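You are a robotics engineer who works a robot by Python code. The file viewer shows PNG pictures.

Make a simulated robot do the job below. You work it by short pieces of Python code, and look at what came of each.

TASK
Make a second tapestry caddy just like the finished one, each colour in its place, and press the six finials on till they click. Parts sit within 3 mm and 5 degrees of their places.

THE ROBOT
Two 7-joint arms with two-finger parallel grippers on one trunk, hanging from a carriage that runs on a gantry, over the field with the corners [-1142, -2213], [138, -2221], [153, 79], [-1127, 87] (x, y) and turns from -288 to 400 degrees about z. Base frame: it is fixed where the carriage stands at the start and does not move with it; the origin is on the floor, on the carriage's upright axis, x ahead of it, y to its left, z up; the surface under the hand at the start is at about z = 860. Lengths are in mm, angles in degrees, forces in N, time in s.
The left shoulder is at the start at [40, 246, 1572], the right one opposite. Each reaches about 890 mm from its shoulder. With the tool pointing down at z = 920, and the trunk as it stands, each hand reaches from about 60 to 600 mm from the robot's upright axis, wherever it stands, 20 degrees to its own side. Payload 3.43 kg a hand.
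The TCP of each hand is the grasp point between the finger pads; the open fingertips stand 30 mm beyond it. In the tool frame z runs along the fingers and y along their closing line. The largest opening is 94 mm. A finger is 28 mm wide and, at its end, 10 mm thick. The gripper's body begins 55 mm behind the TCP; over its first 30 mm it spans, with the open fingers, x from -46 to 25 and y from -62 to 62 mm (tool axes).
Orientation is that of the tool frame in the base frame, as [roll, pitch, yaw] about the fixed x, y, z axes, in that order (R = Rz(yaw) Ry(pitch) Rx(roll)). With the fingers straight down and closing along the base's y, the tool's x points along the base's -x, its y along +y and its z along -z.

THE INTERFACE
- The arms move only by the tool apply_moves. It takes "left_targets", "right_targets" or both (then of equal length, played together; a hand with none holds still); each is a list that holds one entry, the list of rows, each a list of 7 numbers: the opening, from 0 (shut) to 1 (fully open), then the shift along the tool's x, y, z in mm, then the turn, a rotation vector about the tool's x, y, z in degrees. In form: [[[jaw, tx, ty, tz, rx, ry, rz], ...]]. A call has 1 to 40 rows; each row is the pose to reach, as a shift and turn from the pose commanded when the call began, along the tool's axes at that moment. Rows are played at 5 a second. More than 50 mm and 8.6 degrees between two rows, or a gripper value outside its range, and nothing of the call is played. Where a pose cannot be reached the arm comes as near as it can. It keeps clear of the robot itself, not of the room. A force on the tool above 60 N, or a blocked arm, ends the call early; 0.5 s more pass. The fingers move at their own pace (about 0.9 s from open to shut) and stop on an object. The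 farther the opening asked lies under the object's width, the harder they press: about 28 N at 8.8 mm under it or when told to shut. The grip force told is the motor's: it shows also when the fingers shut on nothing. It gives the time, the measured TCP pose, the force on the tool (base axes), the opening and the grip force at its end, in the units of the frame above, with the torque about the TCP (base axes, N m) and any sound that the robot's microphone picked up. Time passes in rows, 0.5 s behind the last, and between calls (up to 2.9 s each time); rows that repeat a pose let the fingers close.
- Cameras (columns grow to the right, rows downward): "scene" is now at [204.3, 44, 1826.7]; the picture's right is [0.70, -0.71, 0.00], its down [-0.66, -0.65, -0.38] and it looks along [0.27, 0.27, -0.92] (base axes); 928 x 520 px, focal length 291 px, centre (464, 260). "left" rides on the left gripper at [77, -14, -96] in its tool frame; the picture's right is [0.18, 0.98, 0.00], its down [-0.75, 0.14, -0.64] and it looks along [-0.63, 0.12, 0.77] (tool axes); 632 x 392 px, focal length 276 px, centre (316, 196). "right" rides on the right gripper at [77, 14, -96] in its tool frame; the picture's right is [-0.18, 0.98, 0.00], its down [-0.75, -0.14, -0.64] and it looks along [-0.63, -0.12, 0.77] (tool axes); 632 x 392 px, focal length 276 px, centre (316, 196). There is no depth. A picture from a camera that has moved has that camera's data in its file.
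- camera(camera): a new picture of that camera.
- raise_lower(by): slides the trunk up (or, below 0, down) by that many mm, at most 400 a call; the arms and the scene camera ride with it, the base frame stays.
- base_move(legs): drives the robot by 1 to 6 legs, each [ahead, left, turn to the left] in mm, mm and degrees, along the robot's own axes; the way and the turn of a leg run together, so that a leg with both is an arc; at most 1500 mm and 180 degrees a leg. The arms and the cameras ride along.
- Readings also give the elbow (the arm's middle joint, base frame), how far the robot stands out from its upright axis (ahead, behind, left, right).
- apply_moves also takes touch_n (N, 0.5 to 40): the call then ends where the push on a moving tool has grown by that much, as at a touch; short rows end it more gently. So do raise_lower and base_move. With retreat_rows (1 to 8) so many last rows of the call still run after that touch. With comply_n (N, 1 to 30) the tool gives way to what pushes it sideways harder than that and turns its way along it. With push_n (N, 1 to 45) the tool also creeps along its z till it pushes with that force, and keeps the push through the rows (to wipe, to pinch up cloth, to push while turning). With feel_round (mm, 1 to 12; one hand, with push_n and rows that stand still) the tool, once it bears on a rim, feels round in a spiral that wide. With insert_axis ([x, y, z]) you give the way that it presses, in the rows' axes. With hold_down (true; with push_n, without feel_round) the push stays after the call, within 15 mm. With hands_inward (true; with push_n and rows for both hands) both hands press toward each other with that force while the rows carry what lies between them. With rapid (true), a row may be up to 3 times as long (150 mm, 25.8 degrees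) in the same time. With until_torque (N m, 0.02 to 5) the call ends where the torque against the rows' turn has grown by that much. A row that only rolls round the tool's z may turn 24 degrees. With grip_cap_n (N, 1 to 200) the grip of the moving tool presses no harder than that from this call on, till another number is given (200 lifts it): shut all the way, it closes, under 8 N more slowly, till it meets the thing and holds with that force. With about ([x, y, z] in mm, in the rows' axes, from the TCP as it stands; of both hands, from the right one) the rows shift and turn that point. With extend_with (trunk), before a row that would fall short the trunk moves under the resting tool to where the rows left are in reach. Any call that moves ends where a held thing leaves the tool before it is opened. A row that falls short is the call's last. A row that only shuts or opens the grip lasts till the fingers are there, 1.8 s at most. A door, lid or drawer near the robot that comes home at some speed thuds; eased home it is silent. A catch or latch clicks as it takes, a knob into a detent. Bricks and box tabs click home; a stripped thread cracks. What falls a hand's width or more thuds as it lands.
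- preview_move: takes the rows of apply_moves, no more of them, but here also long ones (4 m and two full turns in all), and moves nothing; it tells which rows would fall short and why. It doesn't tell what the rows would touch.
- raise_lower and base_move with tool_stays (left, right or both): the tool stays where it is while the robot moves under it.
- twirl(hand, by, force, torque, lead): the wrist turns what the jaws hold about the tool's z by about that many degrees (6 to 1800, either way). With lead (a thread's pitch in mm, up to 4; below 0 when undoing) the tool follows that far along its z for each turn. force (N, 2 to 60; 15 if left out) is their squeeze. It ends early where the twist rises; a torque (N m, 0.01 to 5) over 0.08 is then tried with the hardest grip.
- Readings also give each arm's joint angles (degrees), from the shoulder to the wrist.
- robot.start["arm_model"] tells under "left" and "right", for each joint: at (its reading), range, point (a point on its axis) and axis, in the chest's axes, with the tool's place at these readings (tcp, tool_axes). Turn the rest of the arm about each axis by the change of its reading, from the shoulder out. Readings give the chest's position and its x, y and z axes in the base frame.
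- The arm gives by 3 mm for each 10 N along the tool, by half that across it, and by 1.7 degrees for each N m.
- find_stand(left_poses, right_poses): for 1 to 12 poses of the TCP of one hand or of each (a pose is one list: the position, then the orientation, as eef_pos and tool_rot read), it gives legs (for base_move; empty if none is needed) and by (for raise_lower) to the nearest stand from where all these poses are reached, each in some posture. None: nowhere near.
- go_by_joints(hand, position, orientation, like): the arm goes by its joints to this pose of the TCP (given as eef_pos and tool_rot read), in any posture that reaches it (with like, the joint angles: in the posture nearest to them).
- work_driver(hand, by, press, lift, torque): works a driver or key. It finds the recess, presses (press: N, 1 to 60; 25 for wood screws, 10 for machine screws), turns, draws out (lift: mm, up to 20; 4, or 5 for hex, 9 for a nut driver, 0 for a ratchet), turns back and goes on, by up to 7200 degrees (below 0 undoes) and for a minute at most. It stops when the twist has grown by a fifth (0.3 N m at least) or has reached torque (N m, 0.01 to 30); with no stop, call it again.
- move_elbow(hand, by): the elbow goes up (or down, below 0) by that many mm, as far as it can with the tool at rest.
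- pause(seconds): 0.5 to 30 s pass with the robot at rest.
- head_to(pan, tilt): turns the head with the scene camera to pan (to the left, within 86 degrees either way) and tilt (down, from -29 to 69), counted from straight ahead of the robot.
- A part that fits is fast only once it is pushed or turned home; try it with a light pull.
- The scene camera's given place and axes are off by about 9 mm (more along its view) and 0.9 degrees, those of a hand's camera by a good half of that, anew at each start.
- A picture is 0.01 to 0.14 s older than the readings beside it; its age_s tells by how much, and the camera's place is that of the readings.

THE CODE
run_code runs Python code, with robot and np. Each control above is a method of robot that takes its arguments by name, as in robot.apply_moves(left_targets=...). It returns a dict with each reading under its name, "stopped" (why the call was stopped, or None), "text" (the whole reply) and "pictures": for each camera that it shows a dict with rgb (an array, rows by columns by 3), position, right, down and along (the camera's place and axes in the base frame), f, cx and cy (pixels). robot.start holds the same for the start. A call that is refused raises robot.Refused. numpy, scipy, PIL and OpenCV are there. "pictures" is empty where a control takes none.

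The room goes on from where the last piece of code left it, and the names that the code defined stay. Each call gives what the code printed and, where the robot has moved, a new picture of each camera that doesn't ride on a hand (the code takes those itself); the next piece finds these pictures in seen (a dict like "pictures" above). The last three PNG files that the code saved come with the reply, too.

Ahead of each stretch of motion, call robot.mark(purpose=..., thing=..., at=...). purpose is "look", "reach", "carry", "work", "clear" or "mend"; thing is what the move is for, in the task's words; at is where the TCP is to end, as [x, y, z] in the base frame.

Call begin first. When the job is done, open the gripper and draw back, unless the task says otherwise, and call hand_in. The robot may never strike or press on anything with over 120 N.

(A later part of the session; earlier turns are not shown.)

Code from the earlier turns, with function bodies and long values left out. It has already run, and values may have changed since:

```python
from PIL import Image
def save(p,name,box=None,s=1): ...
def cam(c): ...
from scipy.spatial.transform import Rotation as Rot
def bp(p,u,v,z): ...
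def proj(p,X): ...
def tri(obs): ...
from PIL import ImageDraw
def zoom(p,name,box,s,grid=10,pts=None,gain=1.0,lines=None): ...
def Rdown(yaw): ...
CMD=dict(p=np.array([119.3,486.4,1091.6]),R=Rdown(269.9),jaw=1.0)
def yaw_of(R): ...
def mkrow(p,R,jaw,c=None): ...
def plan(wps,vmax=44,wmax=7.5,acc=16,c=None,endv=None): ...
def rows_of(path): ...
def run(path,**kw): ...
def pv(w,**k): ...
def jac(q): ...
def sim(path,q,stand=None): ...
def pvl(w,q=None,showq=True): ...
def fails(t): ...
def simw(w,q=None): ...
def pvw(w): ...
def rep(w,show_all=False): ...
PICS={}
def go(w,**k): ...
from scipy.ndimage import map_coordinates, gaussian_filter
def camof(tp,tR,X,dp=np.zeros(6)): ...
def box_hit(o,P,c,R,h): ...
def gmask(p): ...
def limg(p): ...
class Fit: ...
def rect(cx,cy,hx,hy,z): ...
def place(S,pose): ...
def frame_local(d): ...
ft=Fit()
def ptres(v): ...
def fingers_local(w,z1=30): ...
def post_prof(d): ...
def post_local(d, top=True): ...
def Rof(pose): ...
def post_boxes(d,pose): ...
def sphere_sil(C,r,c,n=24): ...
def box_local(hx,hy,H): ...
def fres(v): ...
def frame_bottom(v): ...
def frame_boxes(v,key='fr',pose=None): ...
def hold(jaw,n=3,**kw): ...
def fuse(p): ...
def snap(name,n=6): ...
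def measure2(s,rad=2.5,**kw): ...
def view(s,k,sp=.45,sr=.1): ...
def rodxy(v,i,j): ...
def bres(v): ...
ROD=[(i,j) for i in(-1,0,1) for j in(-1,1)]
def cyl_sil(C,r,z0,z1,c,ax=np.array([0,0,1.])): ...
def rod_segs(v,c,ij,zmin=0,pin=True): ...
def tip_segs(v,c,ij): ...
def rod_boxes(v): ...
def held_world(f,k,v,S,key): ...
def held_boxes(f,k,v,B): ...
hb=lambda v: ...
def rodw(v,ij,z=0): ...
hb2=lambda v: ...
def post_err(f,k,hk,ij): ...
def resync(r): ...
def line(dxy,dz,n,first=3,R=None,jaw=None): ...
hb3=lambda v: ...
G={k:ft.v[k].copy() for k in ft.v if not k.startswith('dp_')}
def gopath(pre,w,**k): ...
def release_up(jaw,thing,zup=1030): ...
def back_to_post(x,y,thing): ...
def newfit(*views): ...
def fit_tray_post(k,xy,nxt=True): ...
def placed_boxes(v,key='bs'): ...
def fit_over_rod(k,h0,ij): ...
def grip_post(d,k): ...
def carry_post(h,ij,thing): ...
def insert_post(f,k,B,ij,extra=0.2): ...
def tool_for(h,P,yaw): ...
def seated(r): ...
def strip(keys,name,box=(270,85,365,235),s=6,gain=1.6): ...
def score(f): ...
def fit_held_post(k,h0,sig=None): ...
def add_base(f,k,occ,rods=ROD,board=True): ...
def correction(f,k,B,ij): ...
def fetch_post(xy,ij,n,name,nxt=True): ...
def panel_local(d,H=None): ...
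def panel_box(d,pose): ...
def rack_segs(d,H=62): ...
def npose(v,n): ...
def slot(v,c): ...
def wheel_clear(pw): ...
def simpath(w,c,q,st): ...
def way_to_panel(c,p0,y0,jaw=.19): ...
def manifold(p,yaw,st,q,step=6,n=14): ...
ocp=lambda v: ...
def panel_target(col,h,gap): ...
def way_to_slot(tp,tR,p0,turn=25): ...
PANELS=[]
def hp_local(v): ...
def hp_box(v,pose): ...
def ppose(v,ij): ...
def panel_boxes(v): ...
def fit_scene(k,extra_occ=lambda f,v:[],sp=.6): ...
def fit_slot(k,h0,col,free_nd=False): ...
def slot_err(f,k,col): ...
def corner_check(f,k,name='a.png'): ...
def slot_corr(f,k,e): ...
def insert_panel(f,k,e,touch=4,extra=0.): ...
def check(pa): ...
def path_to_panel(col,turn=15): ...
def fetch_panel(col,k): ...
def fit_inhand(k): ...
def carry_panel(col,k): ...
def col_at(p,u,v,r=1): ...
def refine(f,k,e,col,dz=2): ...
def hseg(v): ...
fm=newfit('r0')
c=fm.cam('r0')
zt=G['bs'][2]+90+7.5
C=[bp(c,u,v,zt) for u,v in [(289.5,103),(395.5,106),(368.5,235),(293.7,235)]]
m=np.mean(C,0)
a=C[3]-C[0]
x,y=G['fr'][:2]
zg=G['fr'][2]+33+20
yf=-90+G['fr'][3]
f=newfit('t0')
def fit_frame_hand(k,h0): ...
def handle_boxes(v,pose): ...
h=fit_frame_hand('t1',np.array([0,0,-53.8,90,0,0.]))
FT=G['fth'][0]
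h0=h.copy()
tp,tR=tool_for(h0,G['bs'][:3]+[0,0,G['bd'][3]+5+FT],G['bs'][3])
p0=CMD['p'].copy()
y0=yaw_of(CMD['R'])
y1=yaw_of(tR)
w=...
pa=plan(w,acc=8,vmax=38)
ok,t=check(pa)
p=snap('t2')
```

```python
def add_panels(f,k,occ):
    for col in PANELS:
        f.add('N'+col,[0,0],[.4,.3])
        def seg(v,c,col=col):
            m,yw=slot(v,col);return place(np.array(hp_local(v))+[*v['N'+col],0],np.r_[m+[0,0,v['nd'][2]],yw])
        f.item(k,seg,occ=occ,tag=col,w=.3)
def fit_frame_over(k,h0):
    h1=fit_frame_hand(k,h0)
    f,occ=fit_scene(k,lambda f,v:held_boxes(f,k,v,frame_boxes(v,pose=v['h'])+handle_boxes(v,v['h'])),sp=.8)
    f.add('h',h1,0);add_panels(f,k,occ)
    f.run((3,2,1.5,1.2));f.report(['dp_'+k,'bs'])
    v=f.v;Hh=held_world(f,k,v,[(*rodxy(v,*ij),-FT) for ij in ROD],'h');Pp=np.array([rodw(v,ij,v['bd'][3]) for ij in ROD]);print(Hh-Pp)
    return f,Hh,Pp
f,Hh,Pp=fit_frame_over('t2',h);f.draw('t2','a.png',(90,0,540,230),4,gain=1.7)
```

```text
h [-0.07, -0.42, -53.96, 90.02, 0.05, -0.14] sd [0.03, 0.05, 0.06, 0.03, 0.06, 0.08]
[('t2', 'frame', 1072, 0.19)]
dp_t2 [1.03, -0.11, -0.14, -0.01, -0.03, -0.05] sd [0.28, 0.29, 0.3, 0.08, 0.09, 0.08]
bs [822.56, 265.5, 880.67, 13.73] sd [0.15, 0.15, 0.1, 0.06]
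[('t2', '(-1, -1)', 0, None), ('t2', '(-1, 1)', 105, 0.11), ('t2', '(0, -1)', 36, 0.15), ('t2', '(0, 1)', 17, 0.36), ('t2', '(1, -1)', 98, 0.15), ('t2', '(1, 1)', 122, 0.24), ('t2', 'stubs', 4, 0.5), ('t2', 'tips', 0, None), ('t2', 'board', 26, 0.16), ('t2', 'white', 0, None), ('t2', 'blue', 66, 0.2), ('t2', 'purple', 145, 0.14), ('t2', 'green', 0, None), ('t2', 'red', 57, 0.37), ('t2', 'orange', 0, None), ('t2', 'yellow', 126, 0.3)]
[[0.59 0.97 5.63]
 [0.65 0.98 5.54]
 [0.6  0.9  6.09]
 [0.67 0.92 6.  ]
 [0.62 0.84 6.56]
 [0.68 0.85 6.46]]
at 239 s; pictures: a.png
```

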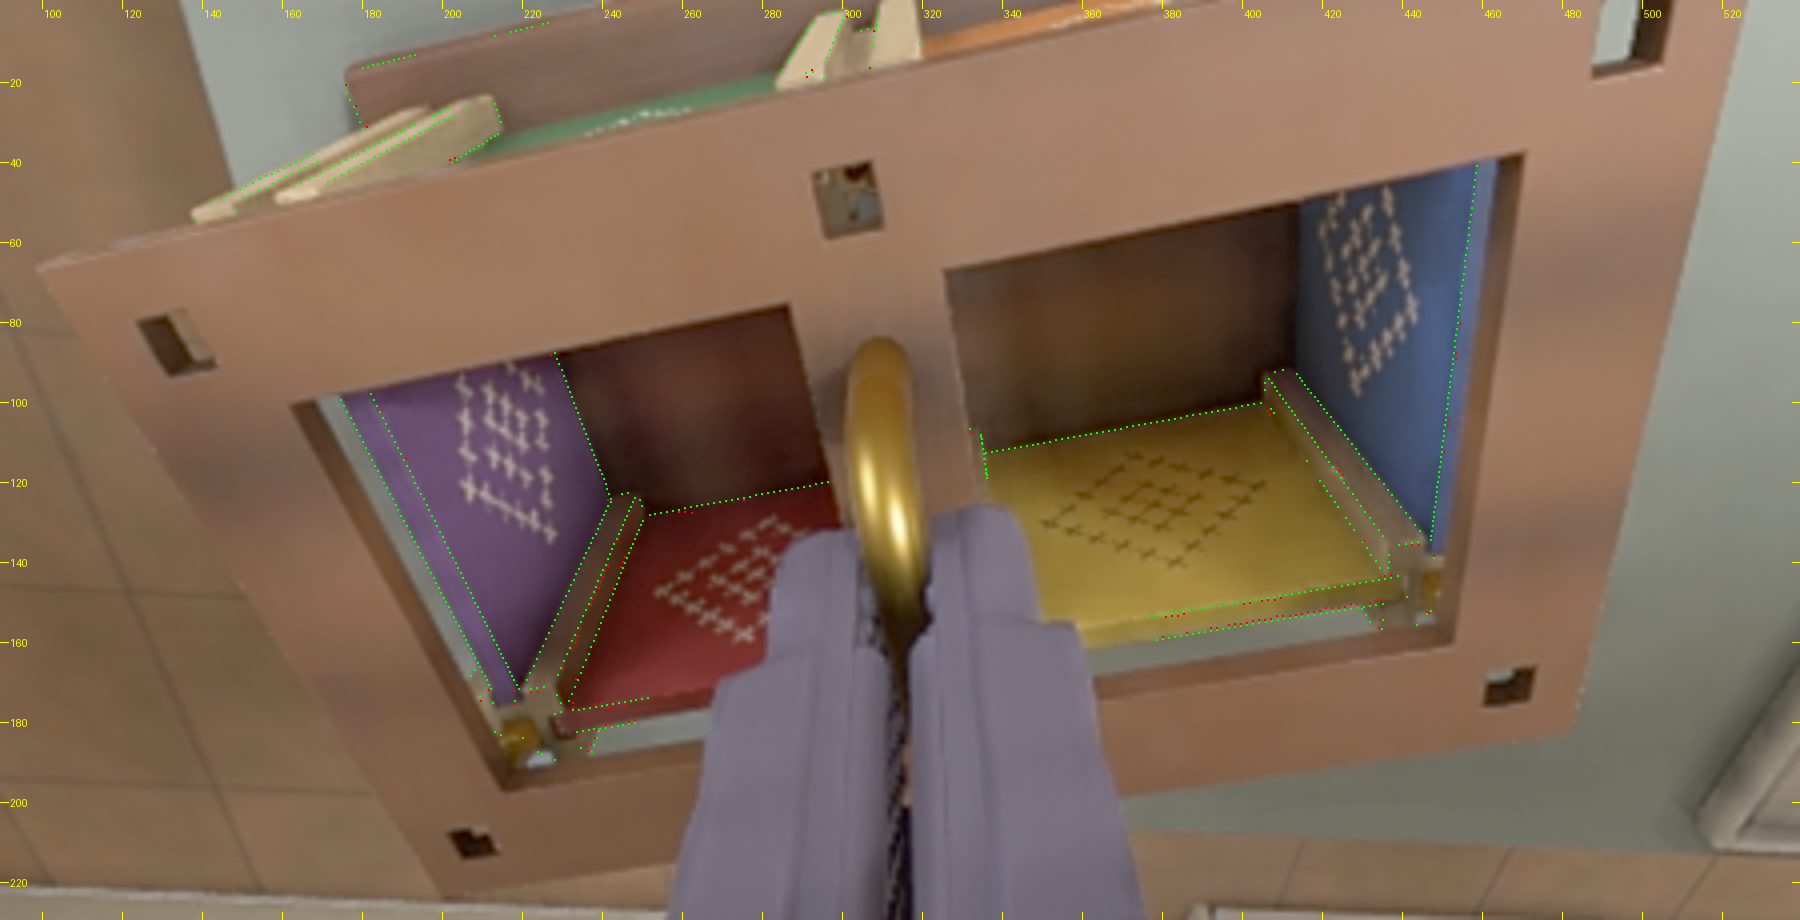

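```python
rot,_=Rot.align_vectors(Pp-Pp.mean(0),Hh-Hh.mean(0));Rd=rot.as_matrix();tp,_=f.tool('t2')
d=Pp.mean(0)-(tp+Rd@(Hh.mean(0)-tp));print(d,np.degrees(rot.as_rotvec()))
tot=-d[2]+G['bd'][3]-G['pd'][4]+.3;p0=CMD['p']+[d[0],d[1],0];R=Rd@CMD['R']
zs=[1,3.5]+list(np.linspace(3.5,tot,8)[1:])
r=run([(p0-[0,0,z],R,0) for z in zs],touch_n=5)
if r['stopped']: CMD['p'][2]=r['right_eef_pos'][2]
p=snap('t3');save(p,'a.png',None,2.5)
```

```text
[-0.31 -0.9  -6.05] [-0.01  0.3   0.04]
t 241.9 stop stopped in row 9 (right hand): the force on the tool changed by as much as was asked; the commanded pose now lies on the row's line, as far along as the tool got pos [824.4, 264.6, 1032.3] rot [179.8, -0.2, -76.3] F [0.5, 0.1, 0.3] T [0.06, 0.02, 0.0] w 6.7 gf 28.4
   q [43.8, 89.4, -92.7, 79.5, -41.7, 7.7, 69.7] elbow [732.2, 88.3, 1503.4] chest [148.9, 23.3, 1532.0]
   cmd [ 822.53  264.55 1030.15] -76.32 meas-cmd [1.87 0.05 2.15] rows 9
   TEXT ["right joints allow a turn about the tool's z of: [100.0, -240.0]", "stopped in row 9 (right hand): the force on the tool changed by as much as was asked; the commanded pose now lies on the row's line, as far along as the tool got"]
at 242 s; pictures: scene, a.png
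```

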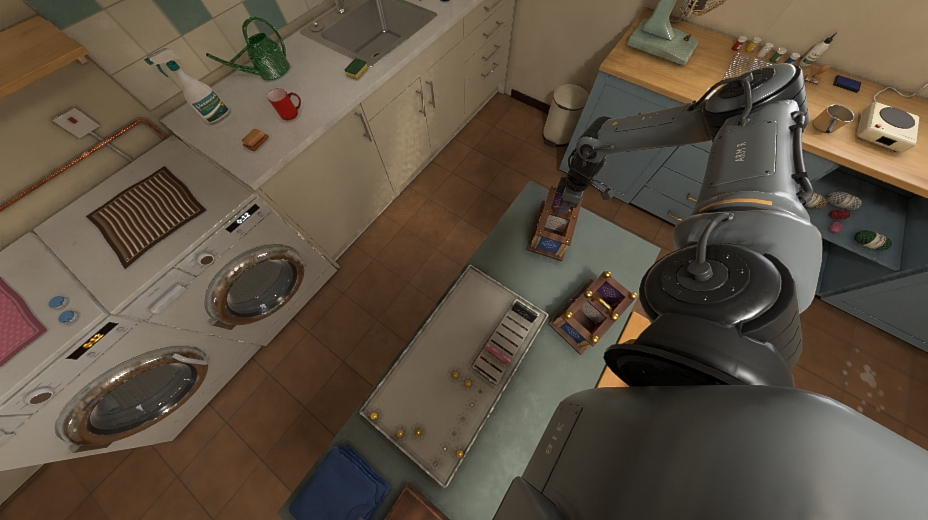

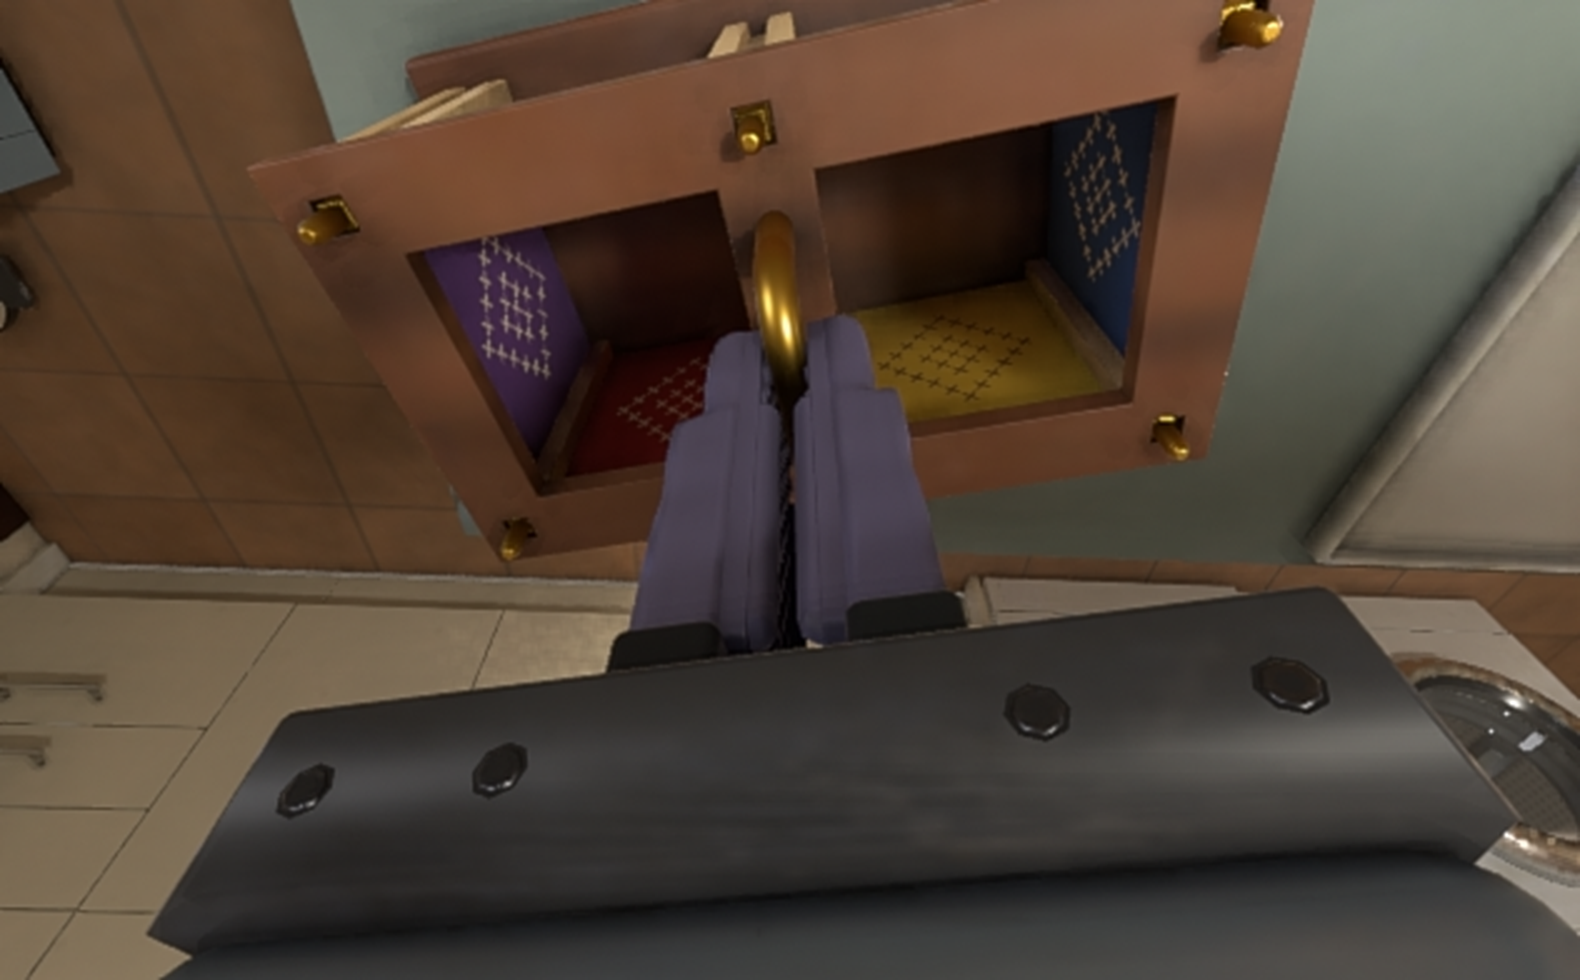

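```python
f=newfit('t3');f.add('bs',G['bs'],[.1,.1,.05,.05]);f.add('fr',np.r_[G['bs'][:2],978,G['bs'][3],0,0],[1,1,2,.5,.5,.5])
oc=lambda v:frame_boxes(v)+handle_boxes(v,v['fr'])
f.item('t3',lambda v,c:place(frame_local(v['fd']),v['fr']),occ=lambda v:handle_boxes(v,v['fr'])+rod_boxes(v),tag='frame')
f.item('t3',lambda v,c:np.concatenate([rod_segs(v,c,r,zmin=97) for r in ROD]),occ=oc,tag='stubs');f.items[-1]['end']=.8
f.item('t3',lambda v,c:np.concatenate([tip_segs(v,c,r) for r in ROD]),occ=oc,tag='tips');f.items[-1]['end']=0
f.run((3,2,1.3));f.report(['fr','dp_t3']);print(f.tool('t3')[0]-CMD['p'])
FR2=f.v['fr'].copy()
def sheet(keys,name,box=(0,0,632,270),s=2,gain=1.7):
    ims=[]
    for k in keys: zoom(PICS[k],'_t.png',box,s,grid=20,gain=gain);ims.append(Image.open('_t.png').copy())
    im=Image.new('RGB',(ims[0].width,sum(i.height for i in ims)));y=0
    for i in ims: im.paste(i,(0,y));y+=i.height
    import os;os.remove('_t.png');im.save(name)
sheet(['g4','g5'],'a.png',s=3);sheet(['g6','g6b'],'b.png',s=3)
```

```text
fr [822.13, 264.86, 978.27, 13.74, -0.08, -0.05] sd [0.15, 0.14, 0.2, 0.07, 0.12, 0.1]
dp_t3 [-0.19, 0.07, -0.31, 0.01, 0.05, -0.0] sd [0.18, 0.15, 0.2, 0.09, 0.09, 0.06]
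[('t3', 'frame', 1030, 0.19), ('t3', 'stubs', 24, 0.51), ('t3', 'tips', 18, 0.34)]
[ 0.2   0.35 -0.07]
at 242 s; pictures: a.png, b.png
```

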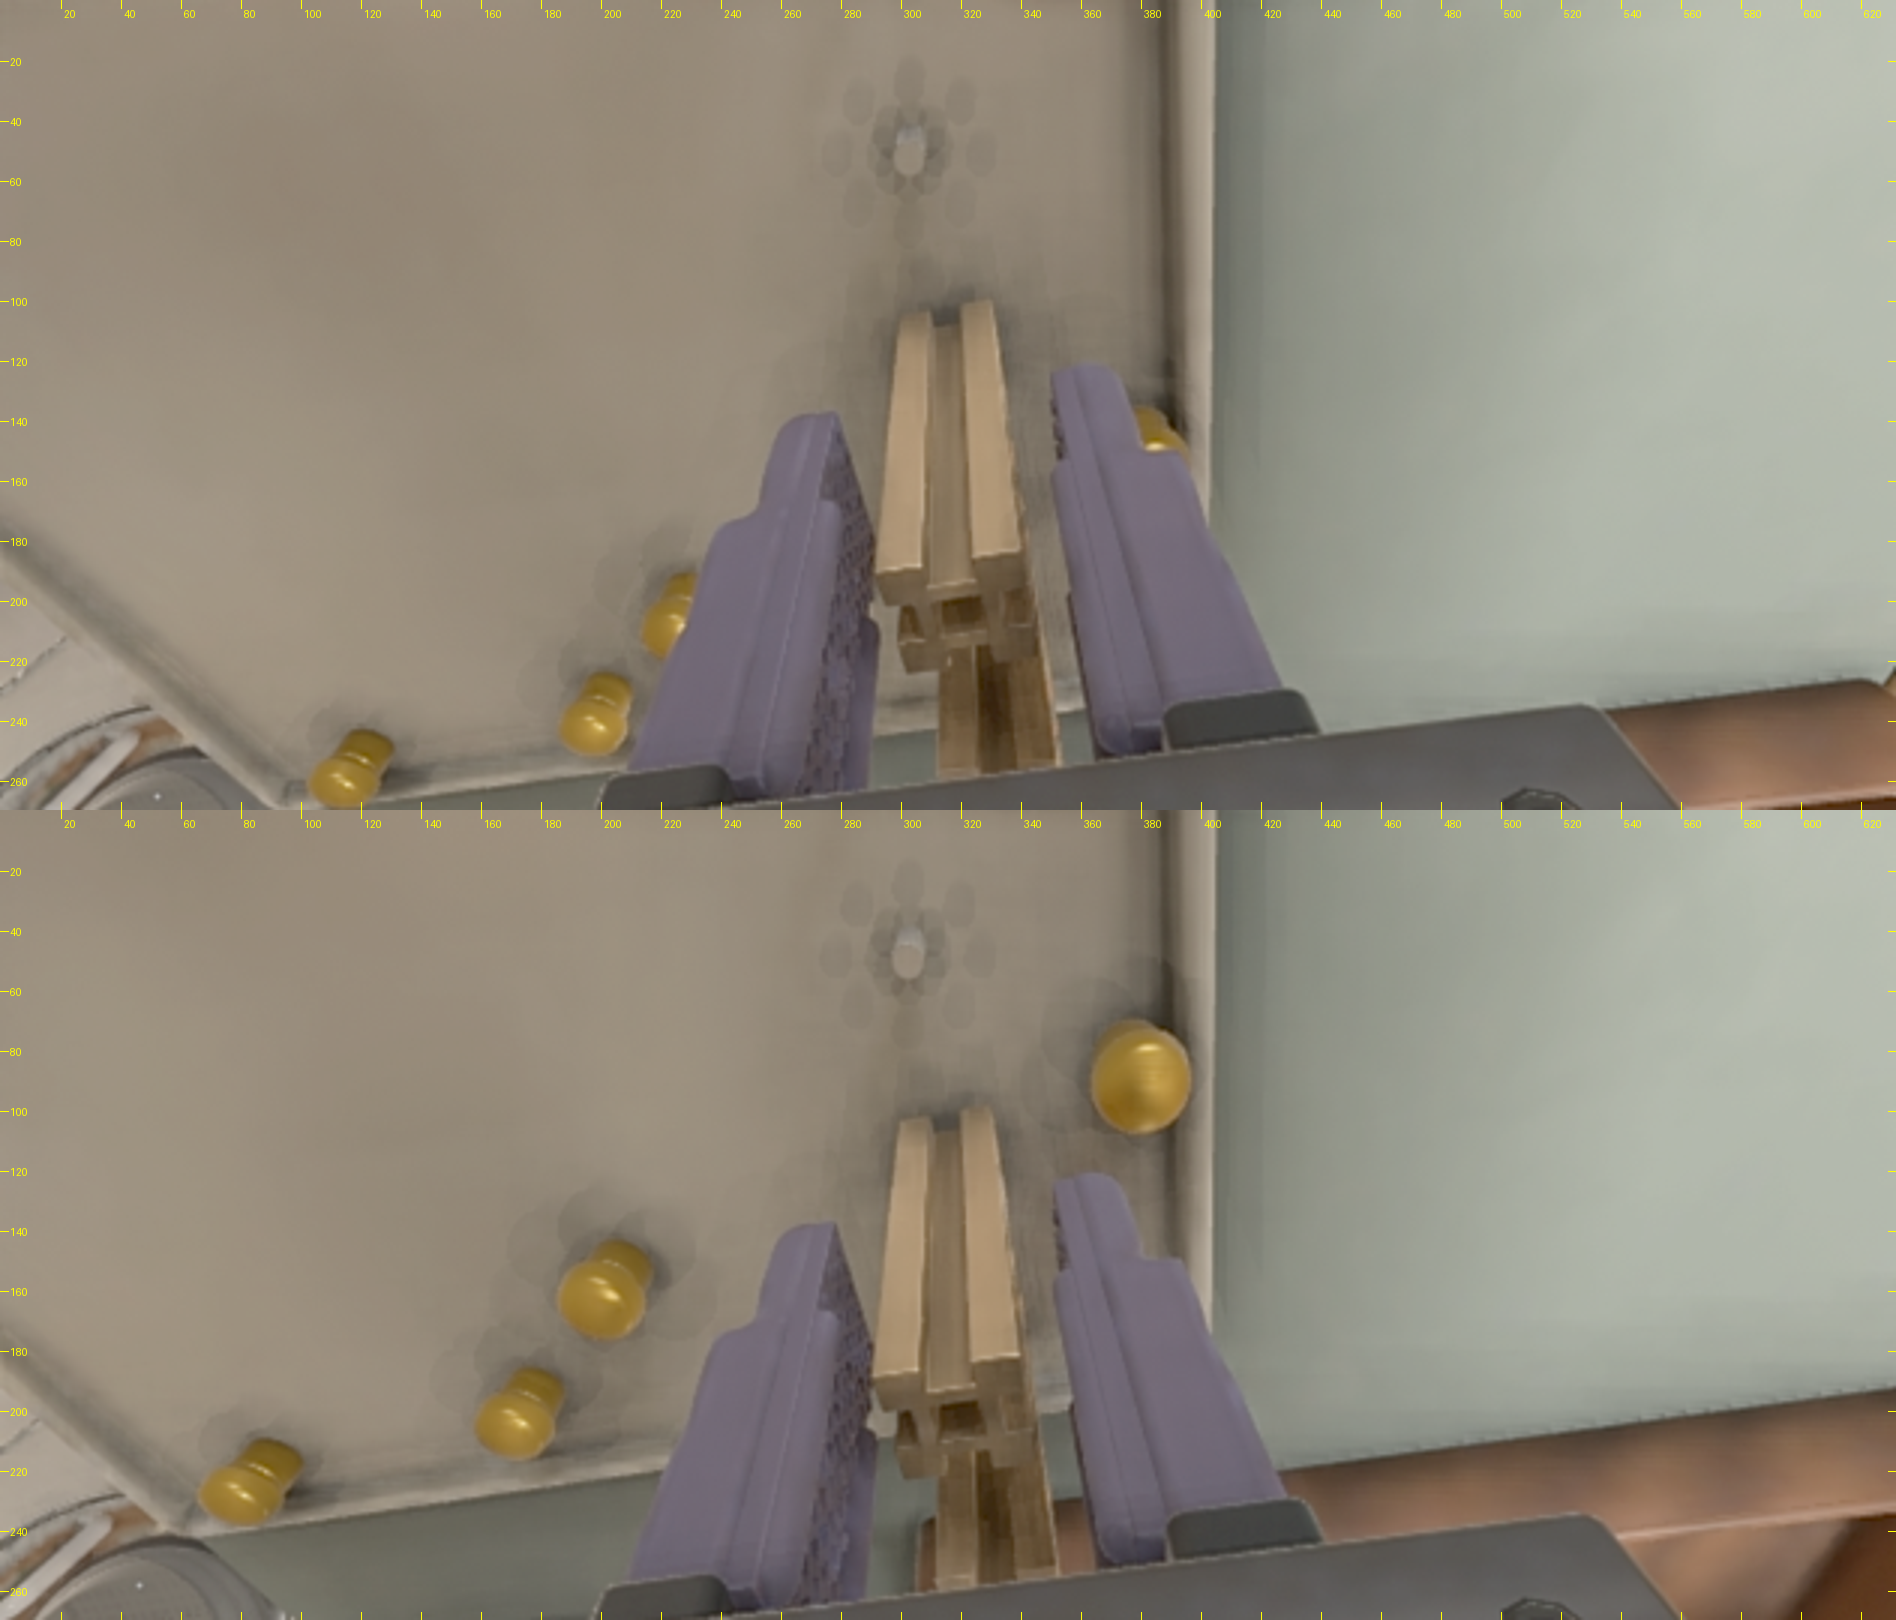

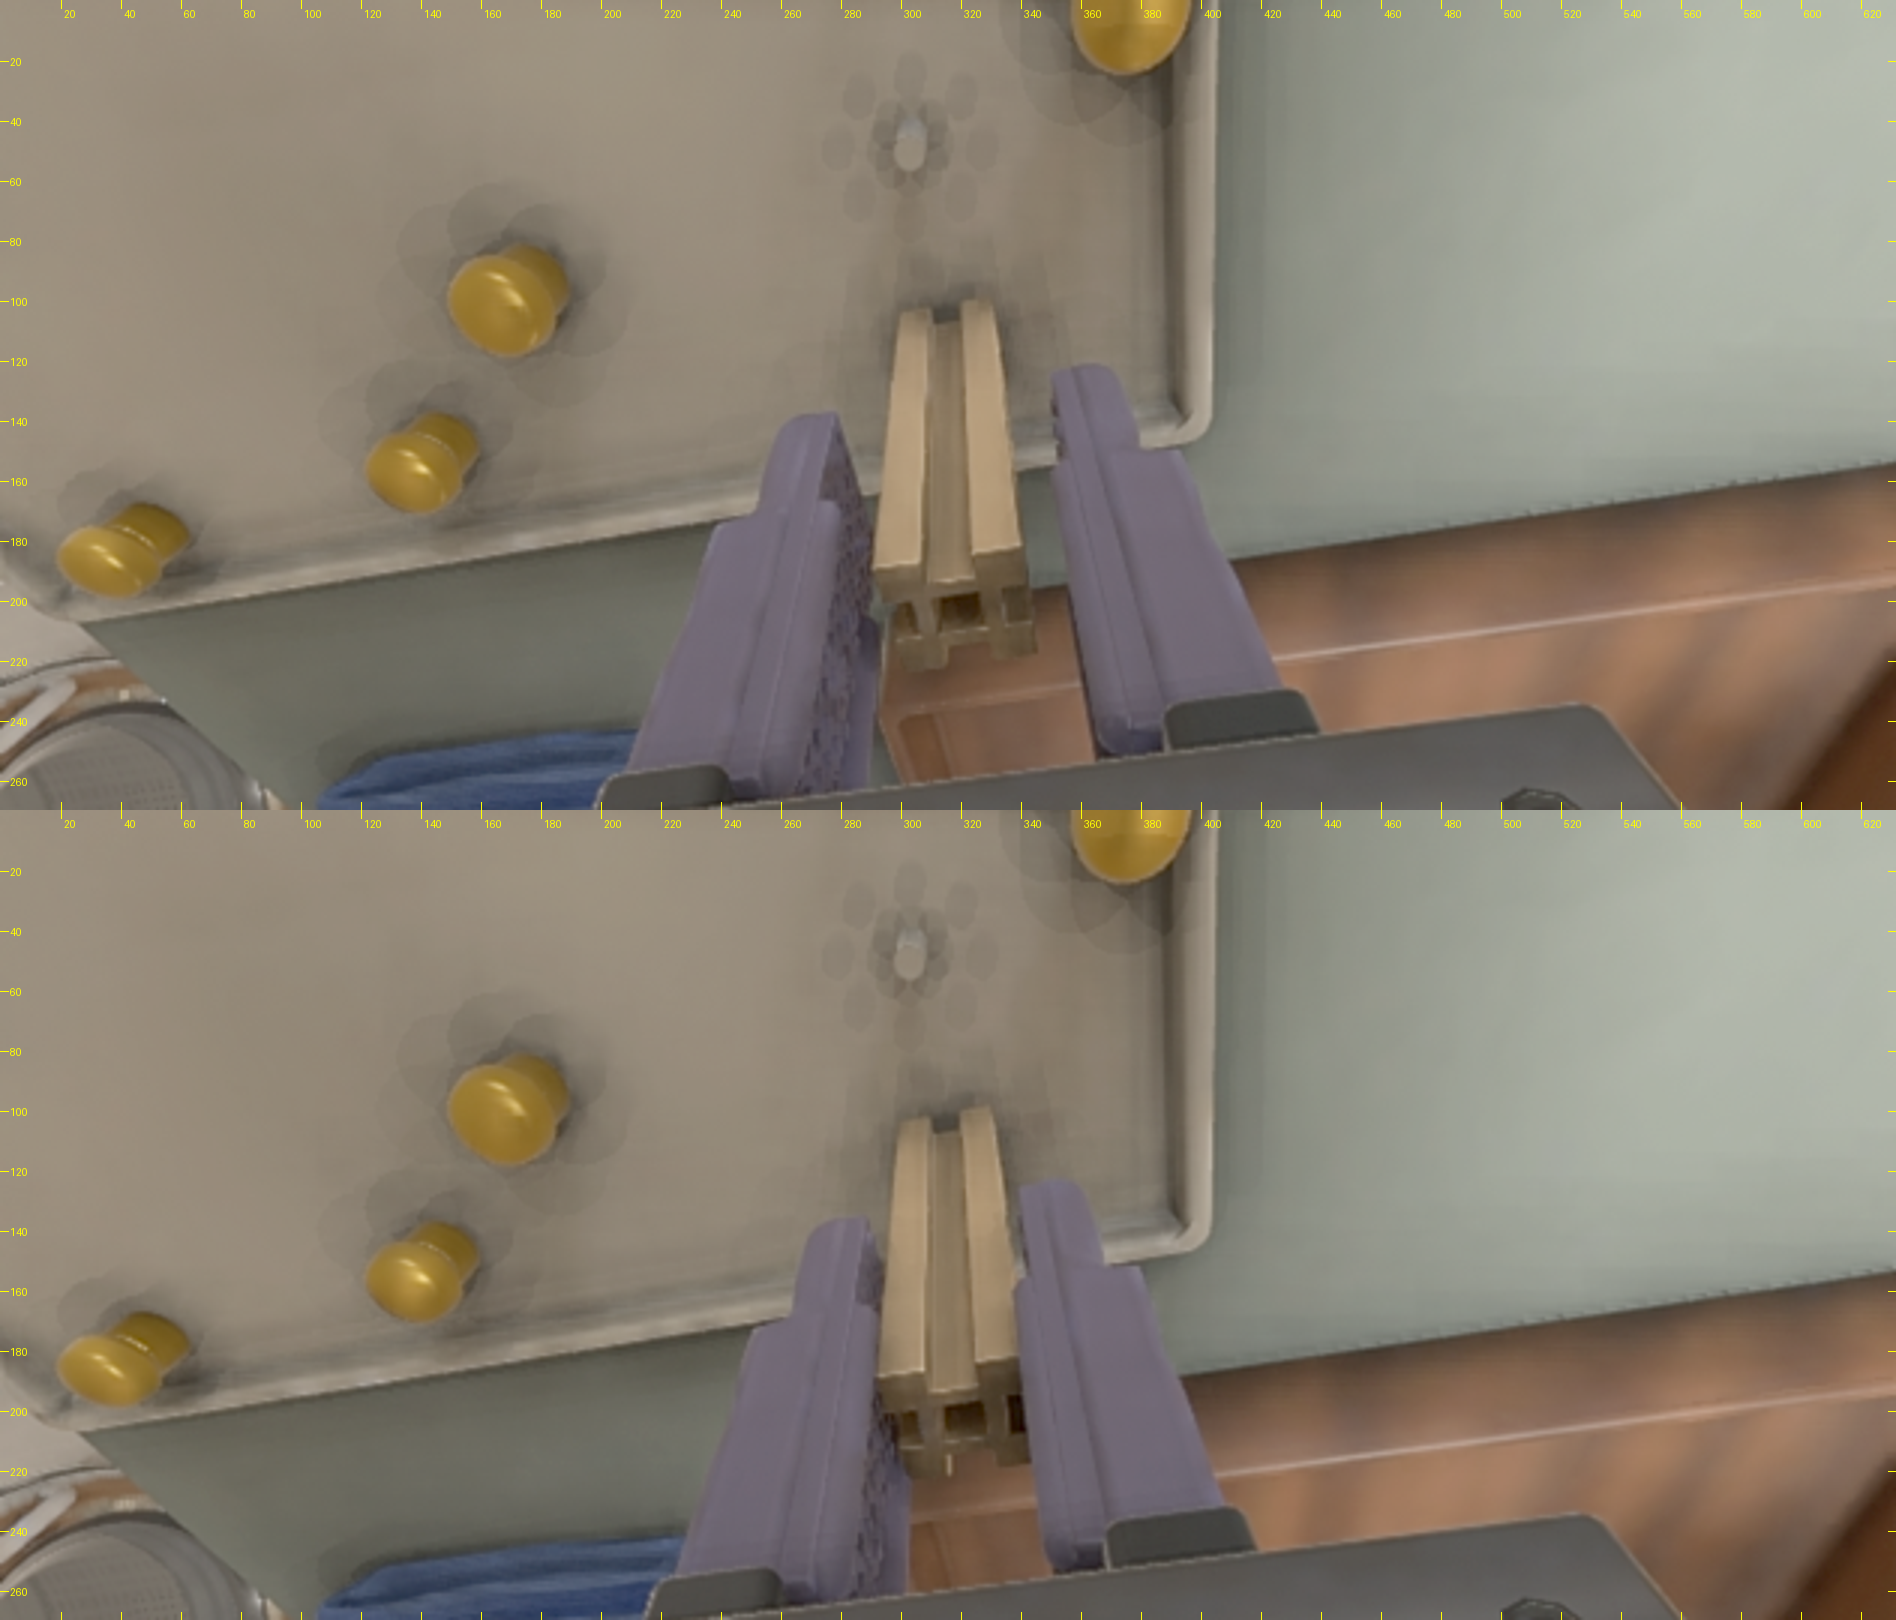

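```python
def circ_segs(C,r,n,c,ax=np.array([0,0,1.]),front=True):
    e1=np.cross(ax,[1,0,0.]);e1/=np.linalg.norm(e1);e2=np.cross(ax,e1);t=np.arange(n)*2*np.pi/n
    u=np.cos(t)[:,None]*e1+np.sin(t)[:,None]*e2;w=-np.sin(t)[:,None]*e1+np.cos(t)[:,None]*e2
    return np.stack([C+r*u-w*r*.1,C+r*u+w*r*.1],1)
def front_arc(C,r,c,ax=np.array([0,0,1.]),n=11,span=75):
    d=c['position']-C;d=d-ax*(d@ax);d/=np.linalg.norm(d);e=np.cross(ax,d);t=np.radians(np.linspace(-span,span,n))
    u=np.cos(t)[:,None]*d+np.sin(t)[:,None]*e;w=-np.sin(t)[:,None]*d+np.cos(t)[:,None]*e
    return np.stack([C+r*u-w*r*.1,C+r*u+w*r*.1],1)
ff=newfit('g4','g5','g6','a1','a2','g0','g2');ff.add('fin',[9.2,882.2],[.5,1]);ff.add('st',[7.5,14.9],[1,1]);ff.add('fr',G['fr'],[.1,.1,.1,.03])
for k in('a1','a2','g0','g2'): ff.item(k,lambda v,c:place(frame_local(v['fd']),v['fr']),tag='frame')
obs={'f0':['a1','a2','g0','g2'],'f1':['a2','g2'],'f2':['g5'],'f3':['a1','g5','g6'],'f4':['a1','g4','g5','g6'],'f5':['g4','g5','g6']}
G['f2']=bp(ff.cam('g5'),380,90,882.2)[:2];G['f5']=bp(ff.cam('g6'),36,187,882.2)[:2]
for n,ks in obs.items():
    ff.add(n,G[n],[3,3])
    for k in ks:
        ff.item(k,lambda v,c,n=n:sphere_sil(np.r_[v[n],v['fin'][1]],v['fin'][0],c),tag=n);ff.items[-1]['end']=0
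        if k!='a1' and n!='f2' and not(k=='g2' and n=='f1'):
            ff.item(k,lambda v,c,n=n:front_arc(np.r_[v[n],v['fin'][1]-v['st'][1]],v['st'][0],c),tag=n+'s',w=.5);ff.items[-1]['end']=0
ff.run((3,2,1.3));ff.report(['fin','st']+list(obs),False)
ff.draw('g6','a.png',(0,60,220,220),7)
c=ff.cam('g6')
for z in(867,872,876,880): print(z,'left rim outer',bp(c,140,188,z),'inner top',bp(c,140,182.5,z),'foot',bp(c,140,178,z),'| near rim',bp(c,404,60,z),bp(c,394,60,z),bp(c,388,60,z))
c2=ff.cam('g5');print(tri([(c,24,206.5),(c2,62,241)]))
```

```text
fin [9.22, 882.44] sd [0.03, 0.25]
st [7.15, 15.46] sd [0.16, 0.29]
f0 [219.54, 268.4] sd [0.14, 0.15]
f1 [221.38, 224.43] sd [0.17, 0.16]
f2 [66.06, 145.04] sd [0.34, 0.32]
f3 [40.64, 267.83] sd [0.3, 0.23]
f4 [9.57, 306.89] sd [0.35, 0.27]
f5 [1.25, 394.15] sd [0.41, 0.48]
867 left rim outer [-23.57 335.41 867.  ] inner top [-18.59 332.19 867.  ] foot [-14.64 329.63 867.  ] | near rim [ 32.6  127.98 867.  ] [ 33.72 133.76 867.  ] [ 34.39 137.22 867.  ]
872 left rim outer [-20.53 330.75 872.  ] inner top [-15.7  327.63 872.  ] foot [-11.86 325.15 872.  ] | near rim [ 34.03 129.23 872.  ] [ 35.12 134.85 872.  ] [ 35.78 138.21 872.  ]
876 left rim outer [-18.1  327.03 876.  ] inner top [-13.38 323.98 876.  ] foot [ -9.63 321.55 876.  ] | near rim [ 35.18 130.24 876.  ] [ 36.25 135.72 876.  ] [ 36.89 139.01 876.  ]
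880 left rim outer [-15.67 323.31 880.  ] inner top [-11.07 320.33 880.  ] foot [ -7.41 317.96 880.  ] | near rim [ 36.33 131.24 880.  ] [ 37.37 136.59 880.  ] [ 38.  139.8 880. ]
(array([-23.14, 445.02, 866.59]), [array([-1.1,  0.5]), array([ 0.9, -0.5])])
at 242 s; pictures: a.png
```

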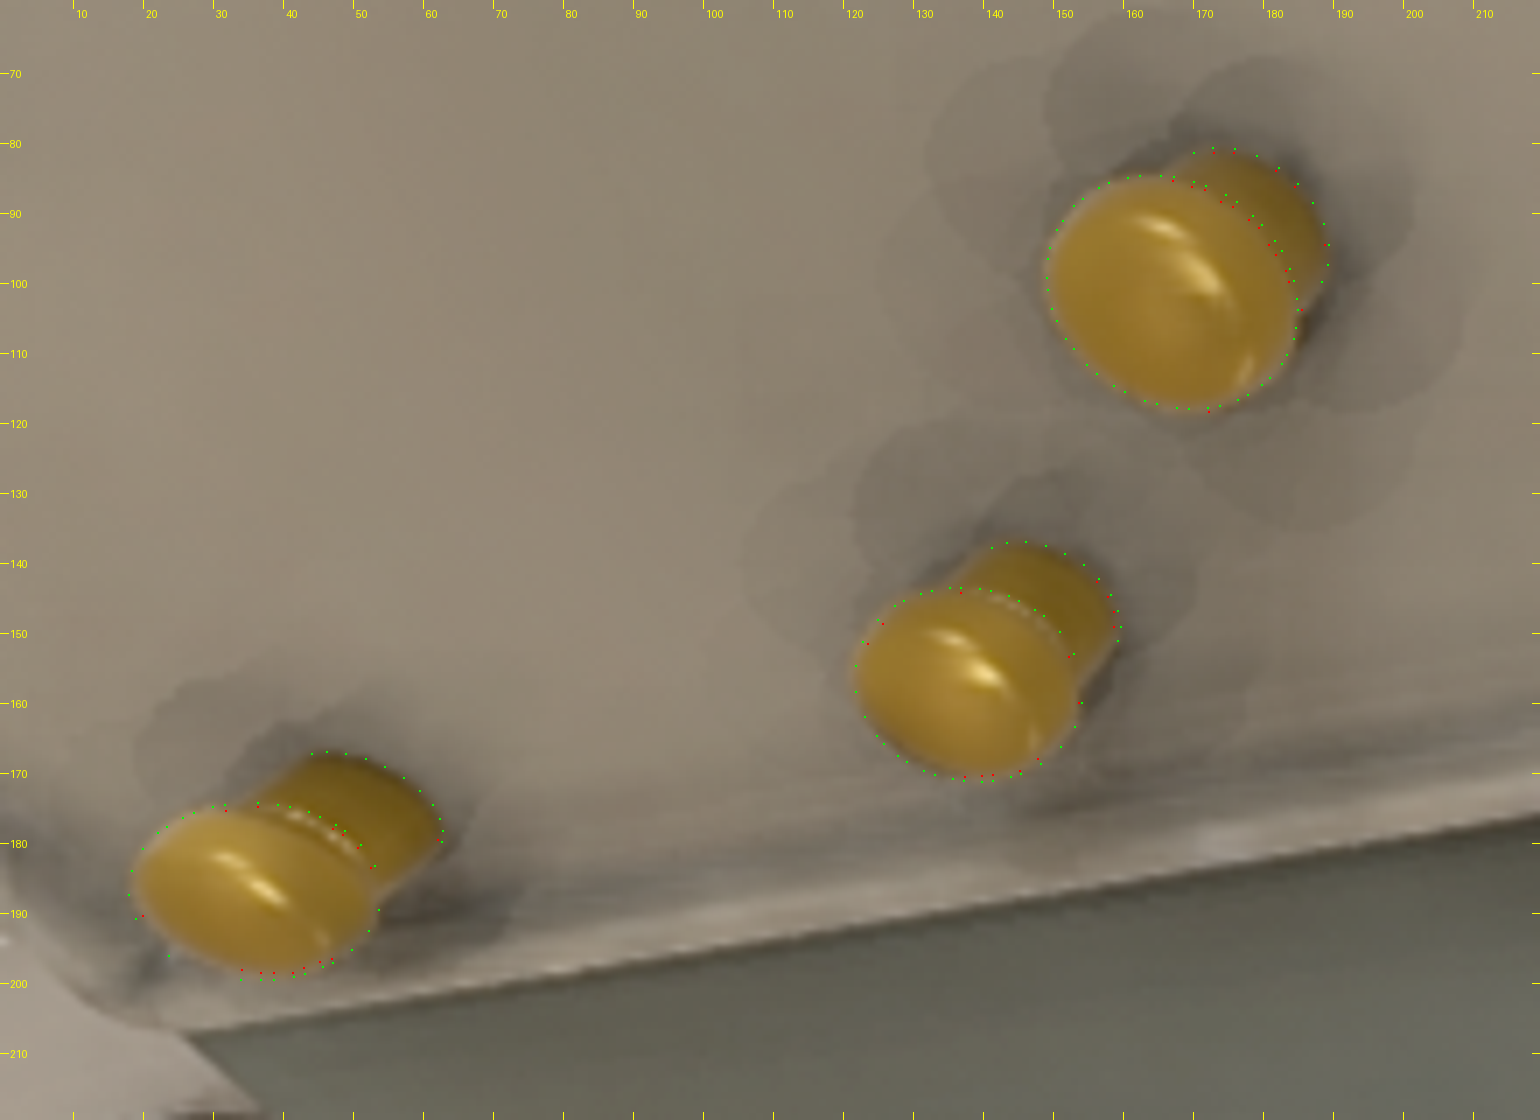

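```python
import matplotlib;matplotlib.use('Agg');import matplotlib.pyplot as plt
fig,ax=plt.subplots(2,1,figsize=(12,10))
for j,z in enumerate((873,878)):
  for k,x0 in (('g5',100),('g2',200),('n1',505),('s4g',500),('r0',480)):
    p=PICS[k];c=camof(p['cmd_p'],p['cmd_R'],G['X']);ys=np.arange(118,150,.1);pr=0
    for dx in np.arange(-8,9,2):
        U=proj(c,np.c_[0*ys+x0+dx,ys-.00645*(x0+dx-66),0*ys+z]);pr=pr+map_coordinates(p.get('img',p['rgb']).astype(float)[...,0],[U[:,1],U[:,0]],order=1,cval=np.nan)/9
    ax[j].plot(ys,pr,label=f'{k} cam y={c["position"][1]:.0f} z={c["position"][2]:.0f}')
  ax[j].set_title(f'z={z}');ax[j].grid();ax[j].legend()
plt.savefig('a.png');plt.close()
zoom(PICS['s4g'],'b.png',(150,0,450,120),5,gain=1.6)
```

```text
Traceback (most recent call last):
  File "code75", line 2, in <module>
    import matplotlib;matplotlib.use('Agg');import matplotlib.pyplot as plt
    ^^^^^^^^^^^^^^^^^
ModuleNotFoundError: No module named 'matplotlib'
at 242 s; pictures: none, as the robot has not moved
```

```python
im=Image.new('RGB',(1400,1000),'white');dr=ImageDraw.Draw(im)
for j,z in enumerate((873,878)):
  for y in range(118,151,2): dr.line([((y-118)*42,j*500),((y-118)*42,j*500+490)],fill=(220,220,220));dr.text(((y-118)*42+2,j*500+2),str(y),fill='black')
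  for i,((k,x0),colr) in enumerate(zip((('g5',100),('g2',200),('n1',505),('s4g',500),('r0',480)),('red','orange','blue','cyan','green'))):
    p=PICS[k];c=camof(p['cmd_p'],p['cmd_R'],G['X']);ys=np.arange(118,150,.1);pr=0
    for dx in np.arange(-8,9,2):
        U=proj(c,np.c_[0*ys+x0+dx,ys-.00645*(x0+dx-66),0*ys+z]);pr=pr+map_coordinates(p.get('img',p['rgb']).astype(float)[...,0],[U[:,1],U[:,0]],order=1,cval=0)/9
    dr.line([((y-118)*42,j*500+490-v*2.4) for y,v in zip(ys,pr)],fill=colr,width=2);dr.text((1150,j*500+30+i*14),f'z={z} {k} cam y={c["position"][1]:.0f} z={c["position"][2]:.0f}',fill=colr)
im.save('a.png');zoom(PICS['s4g'],'b.png',(150,0,450,120),5,gain=1.6)
```

```text
at 242 s; pictures: a.png, b.png
```

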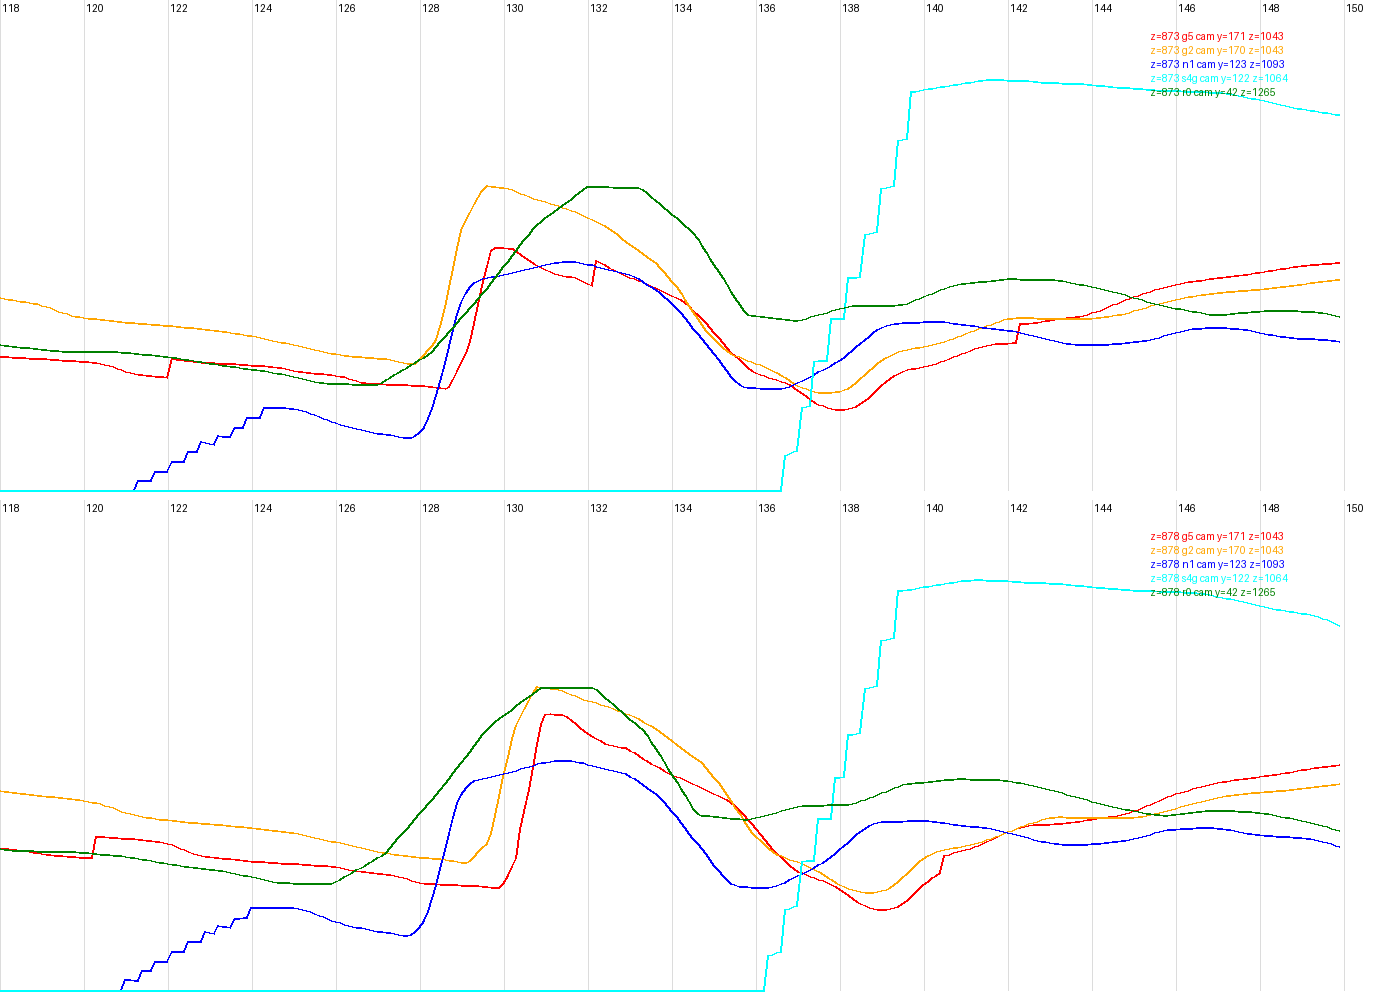

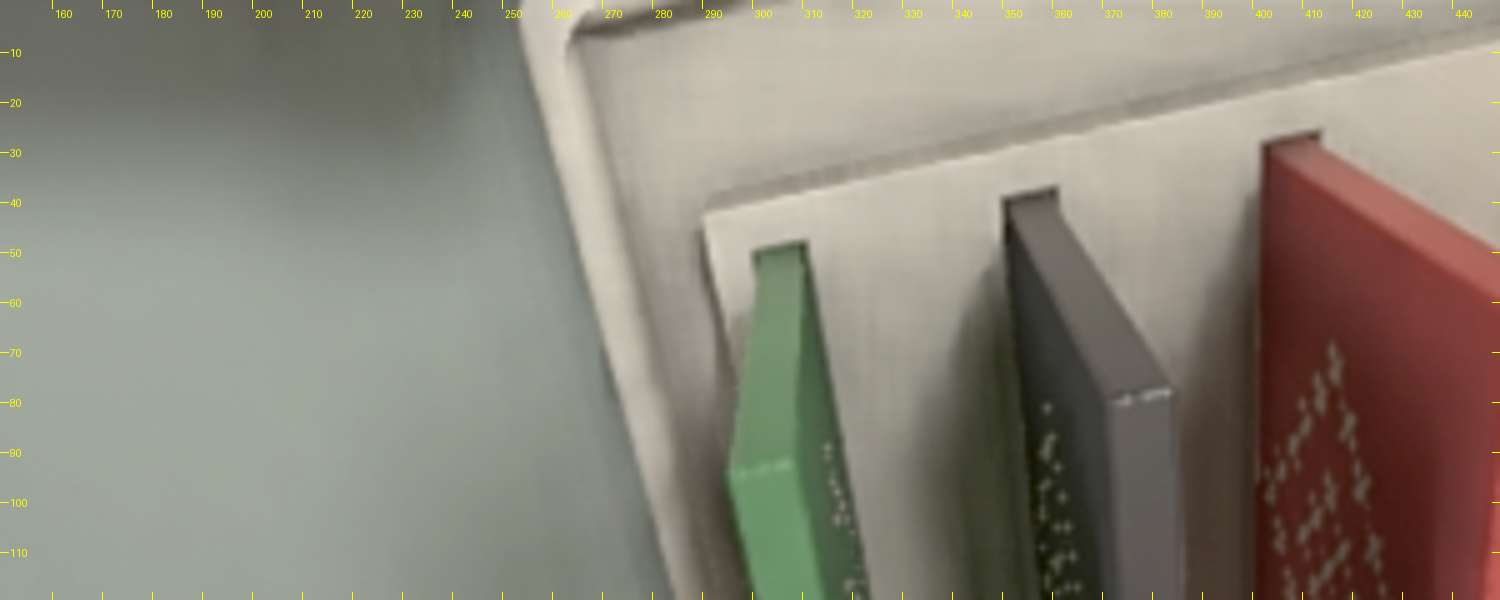

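```python
from PIL import Image
s=cam('scene'); r=cam('right')
Image.fromarray(s['rgb']).resize((1856,1040),Image.LANCZOS).save('sc.png')
Image.fromarray(r['rgb']).resize((1264,784),Image.LANCZOS).save('rt.png')
```

```text
at 242 s; pictures: sc.png, rt.png
```

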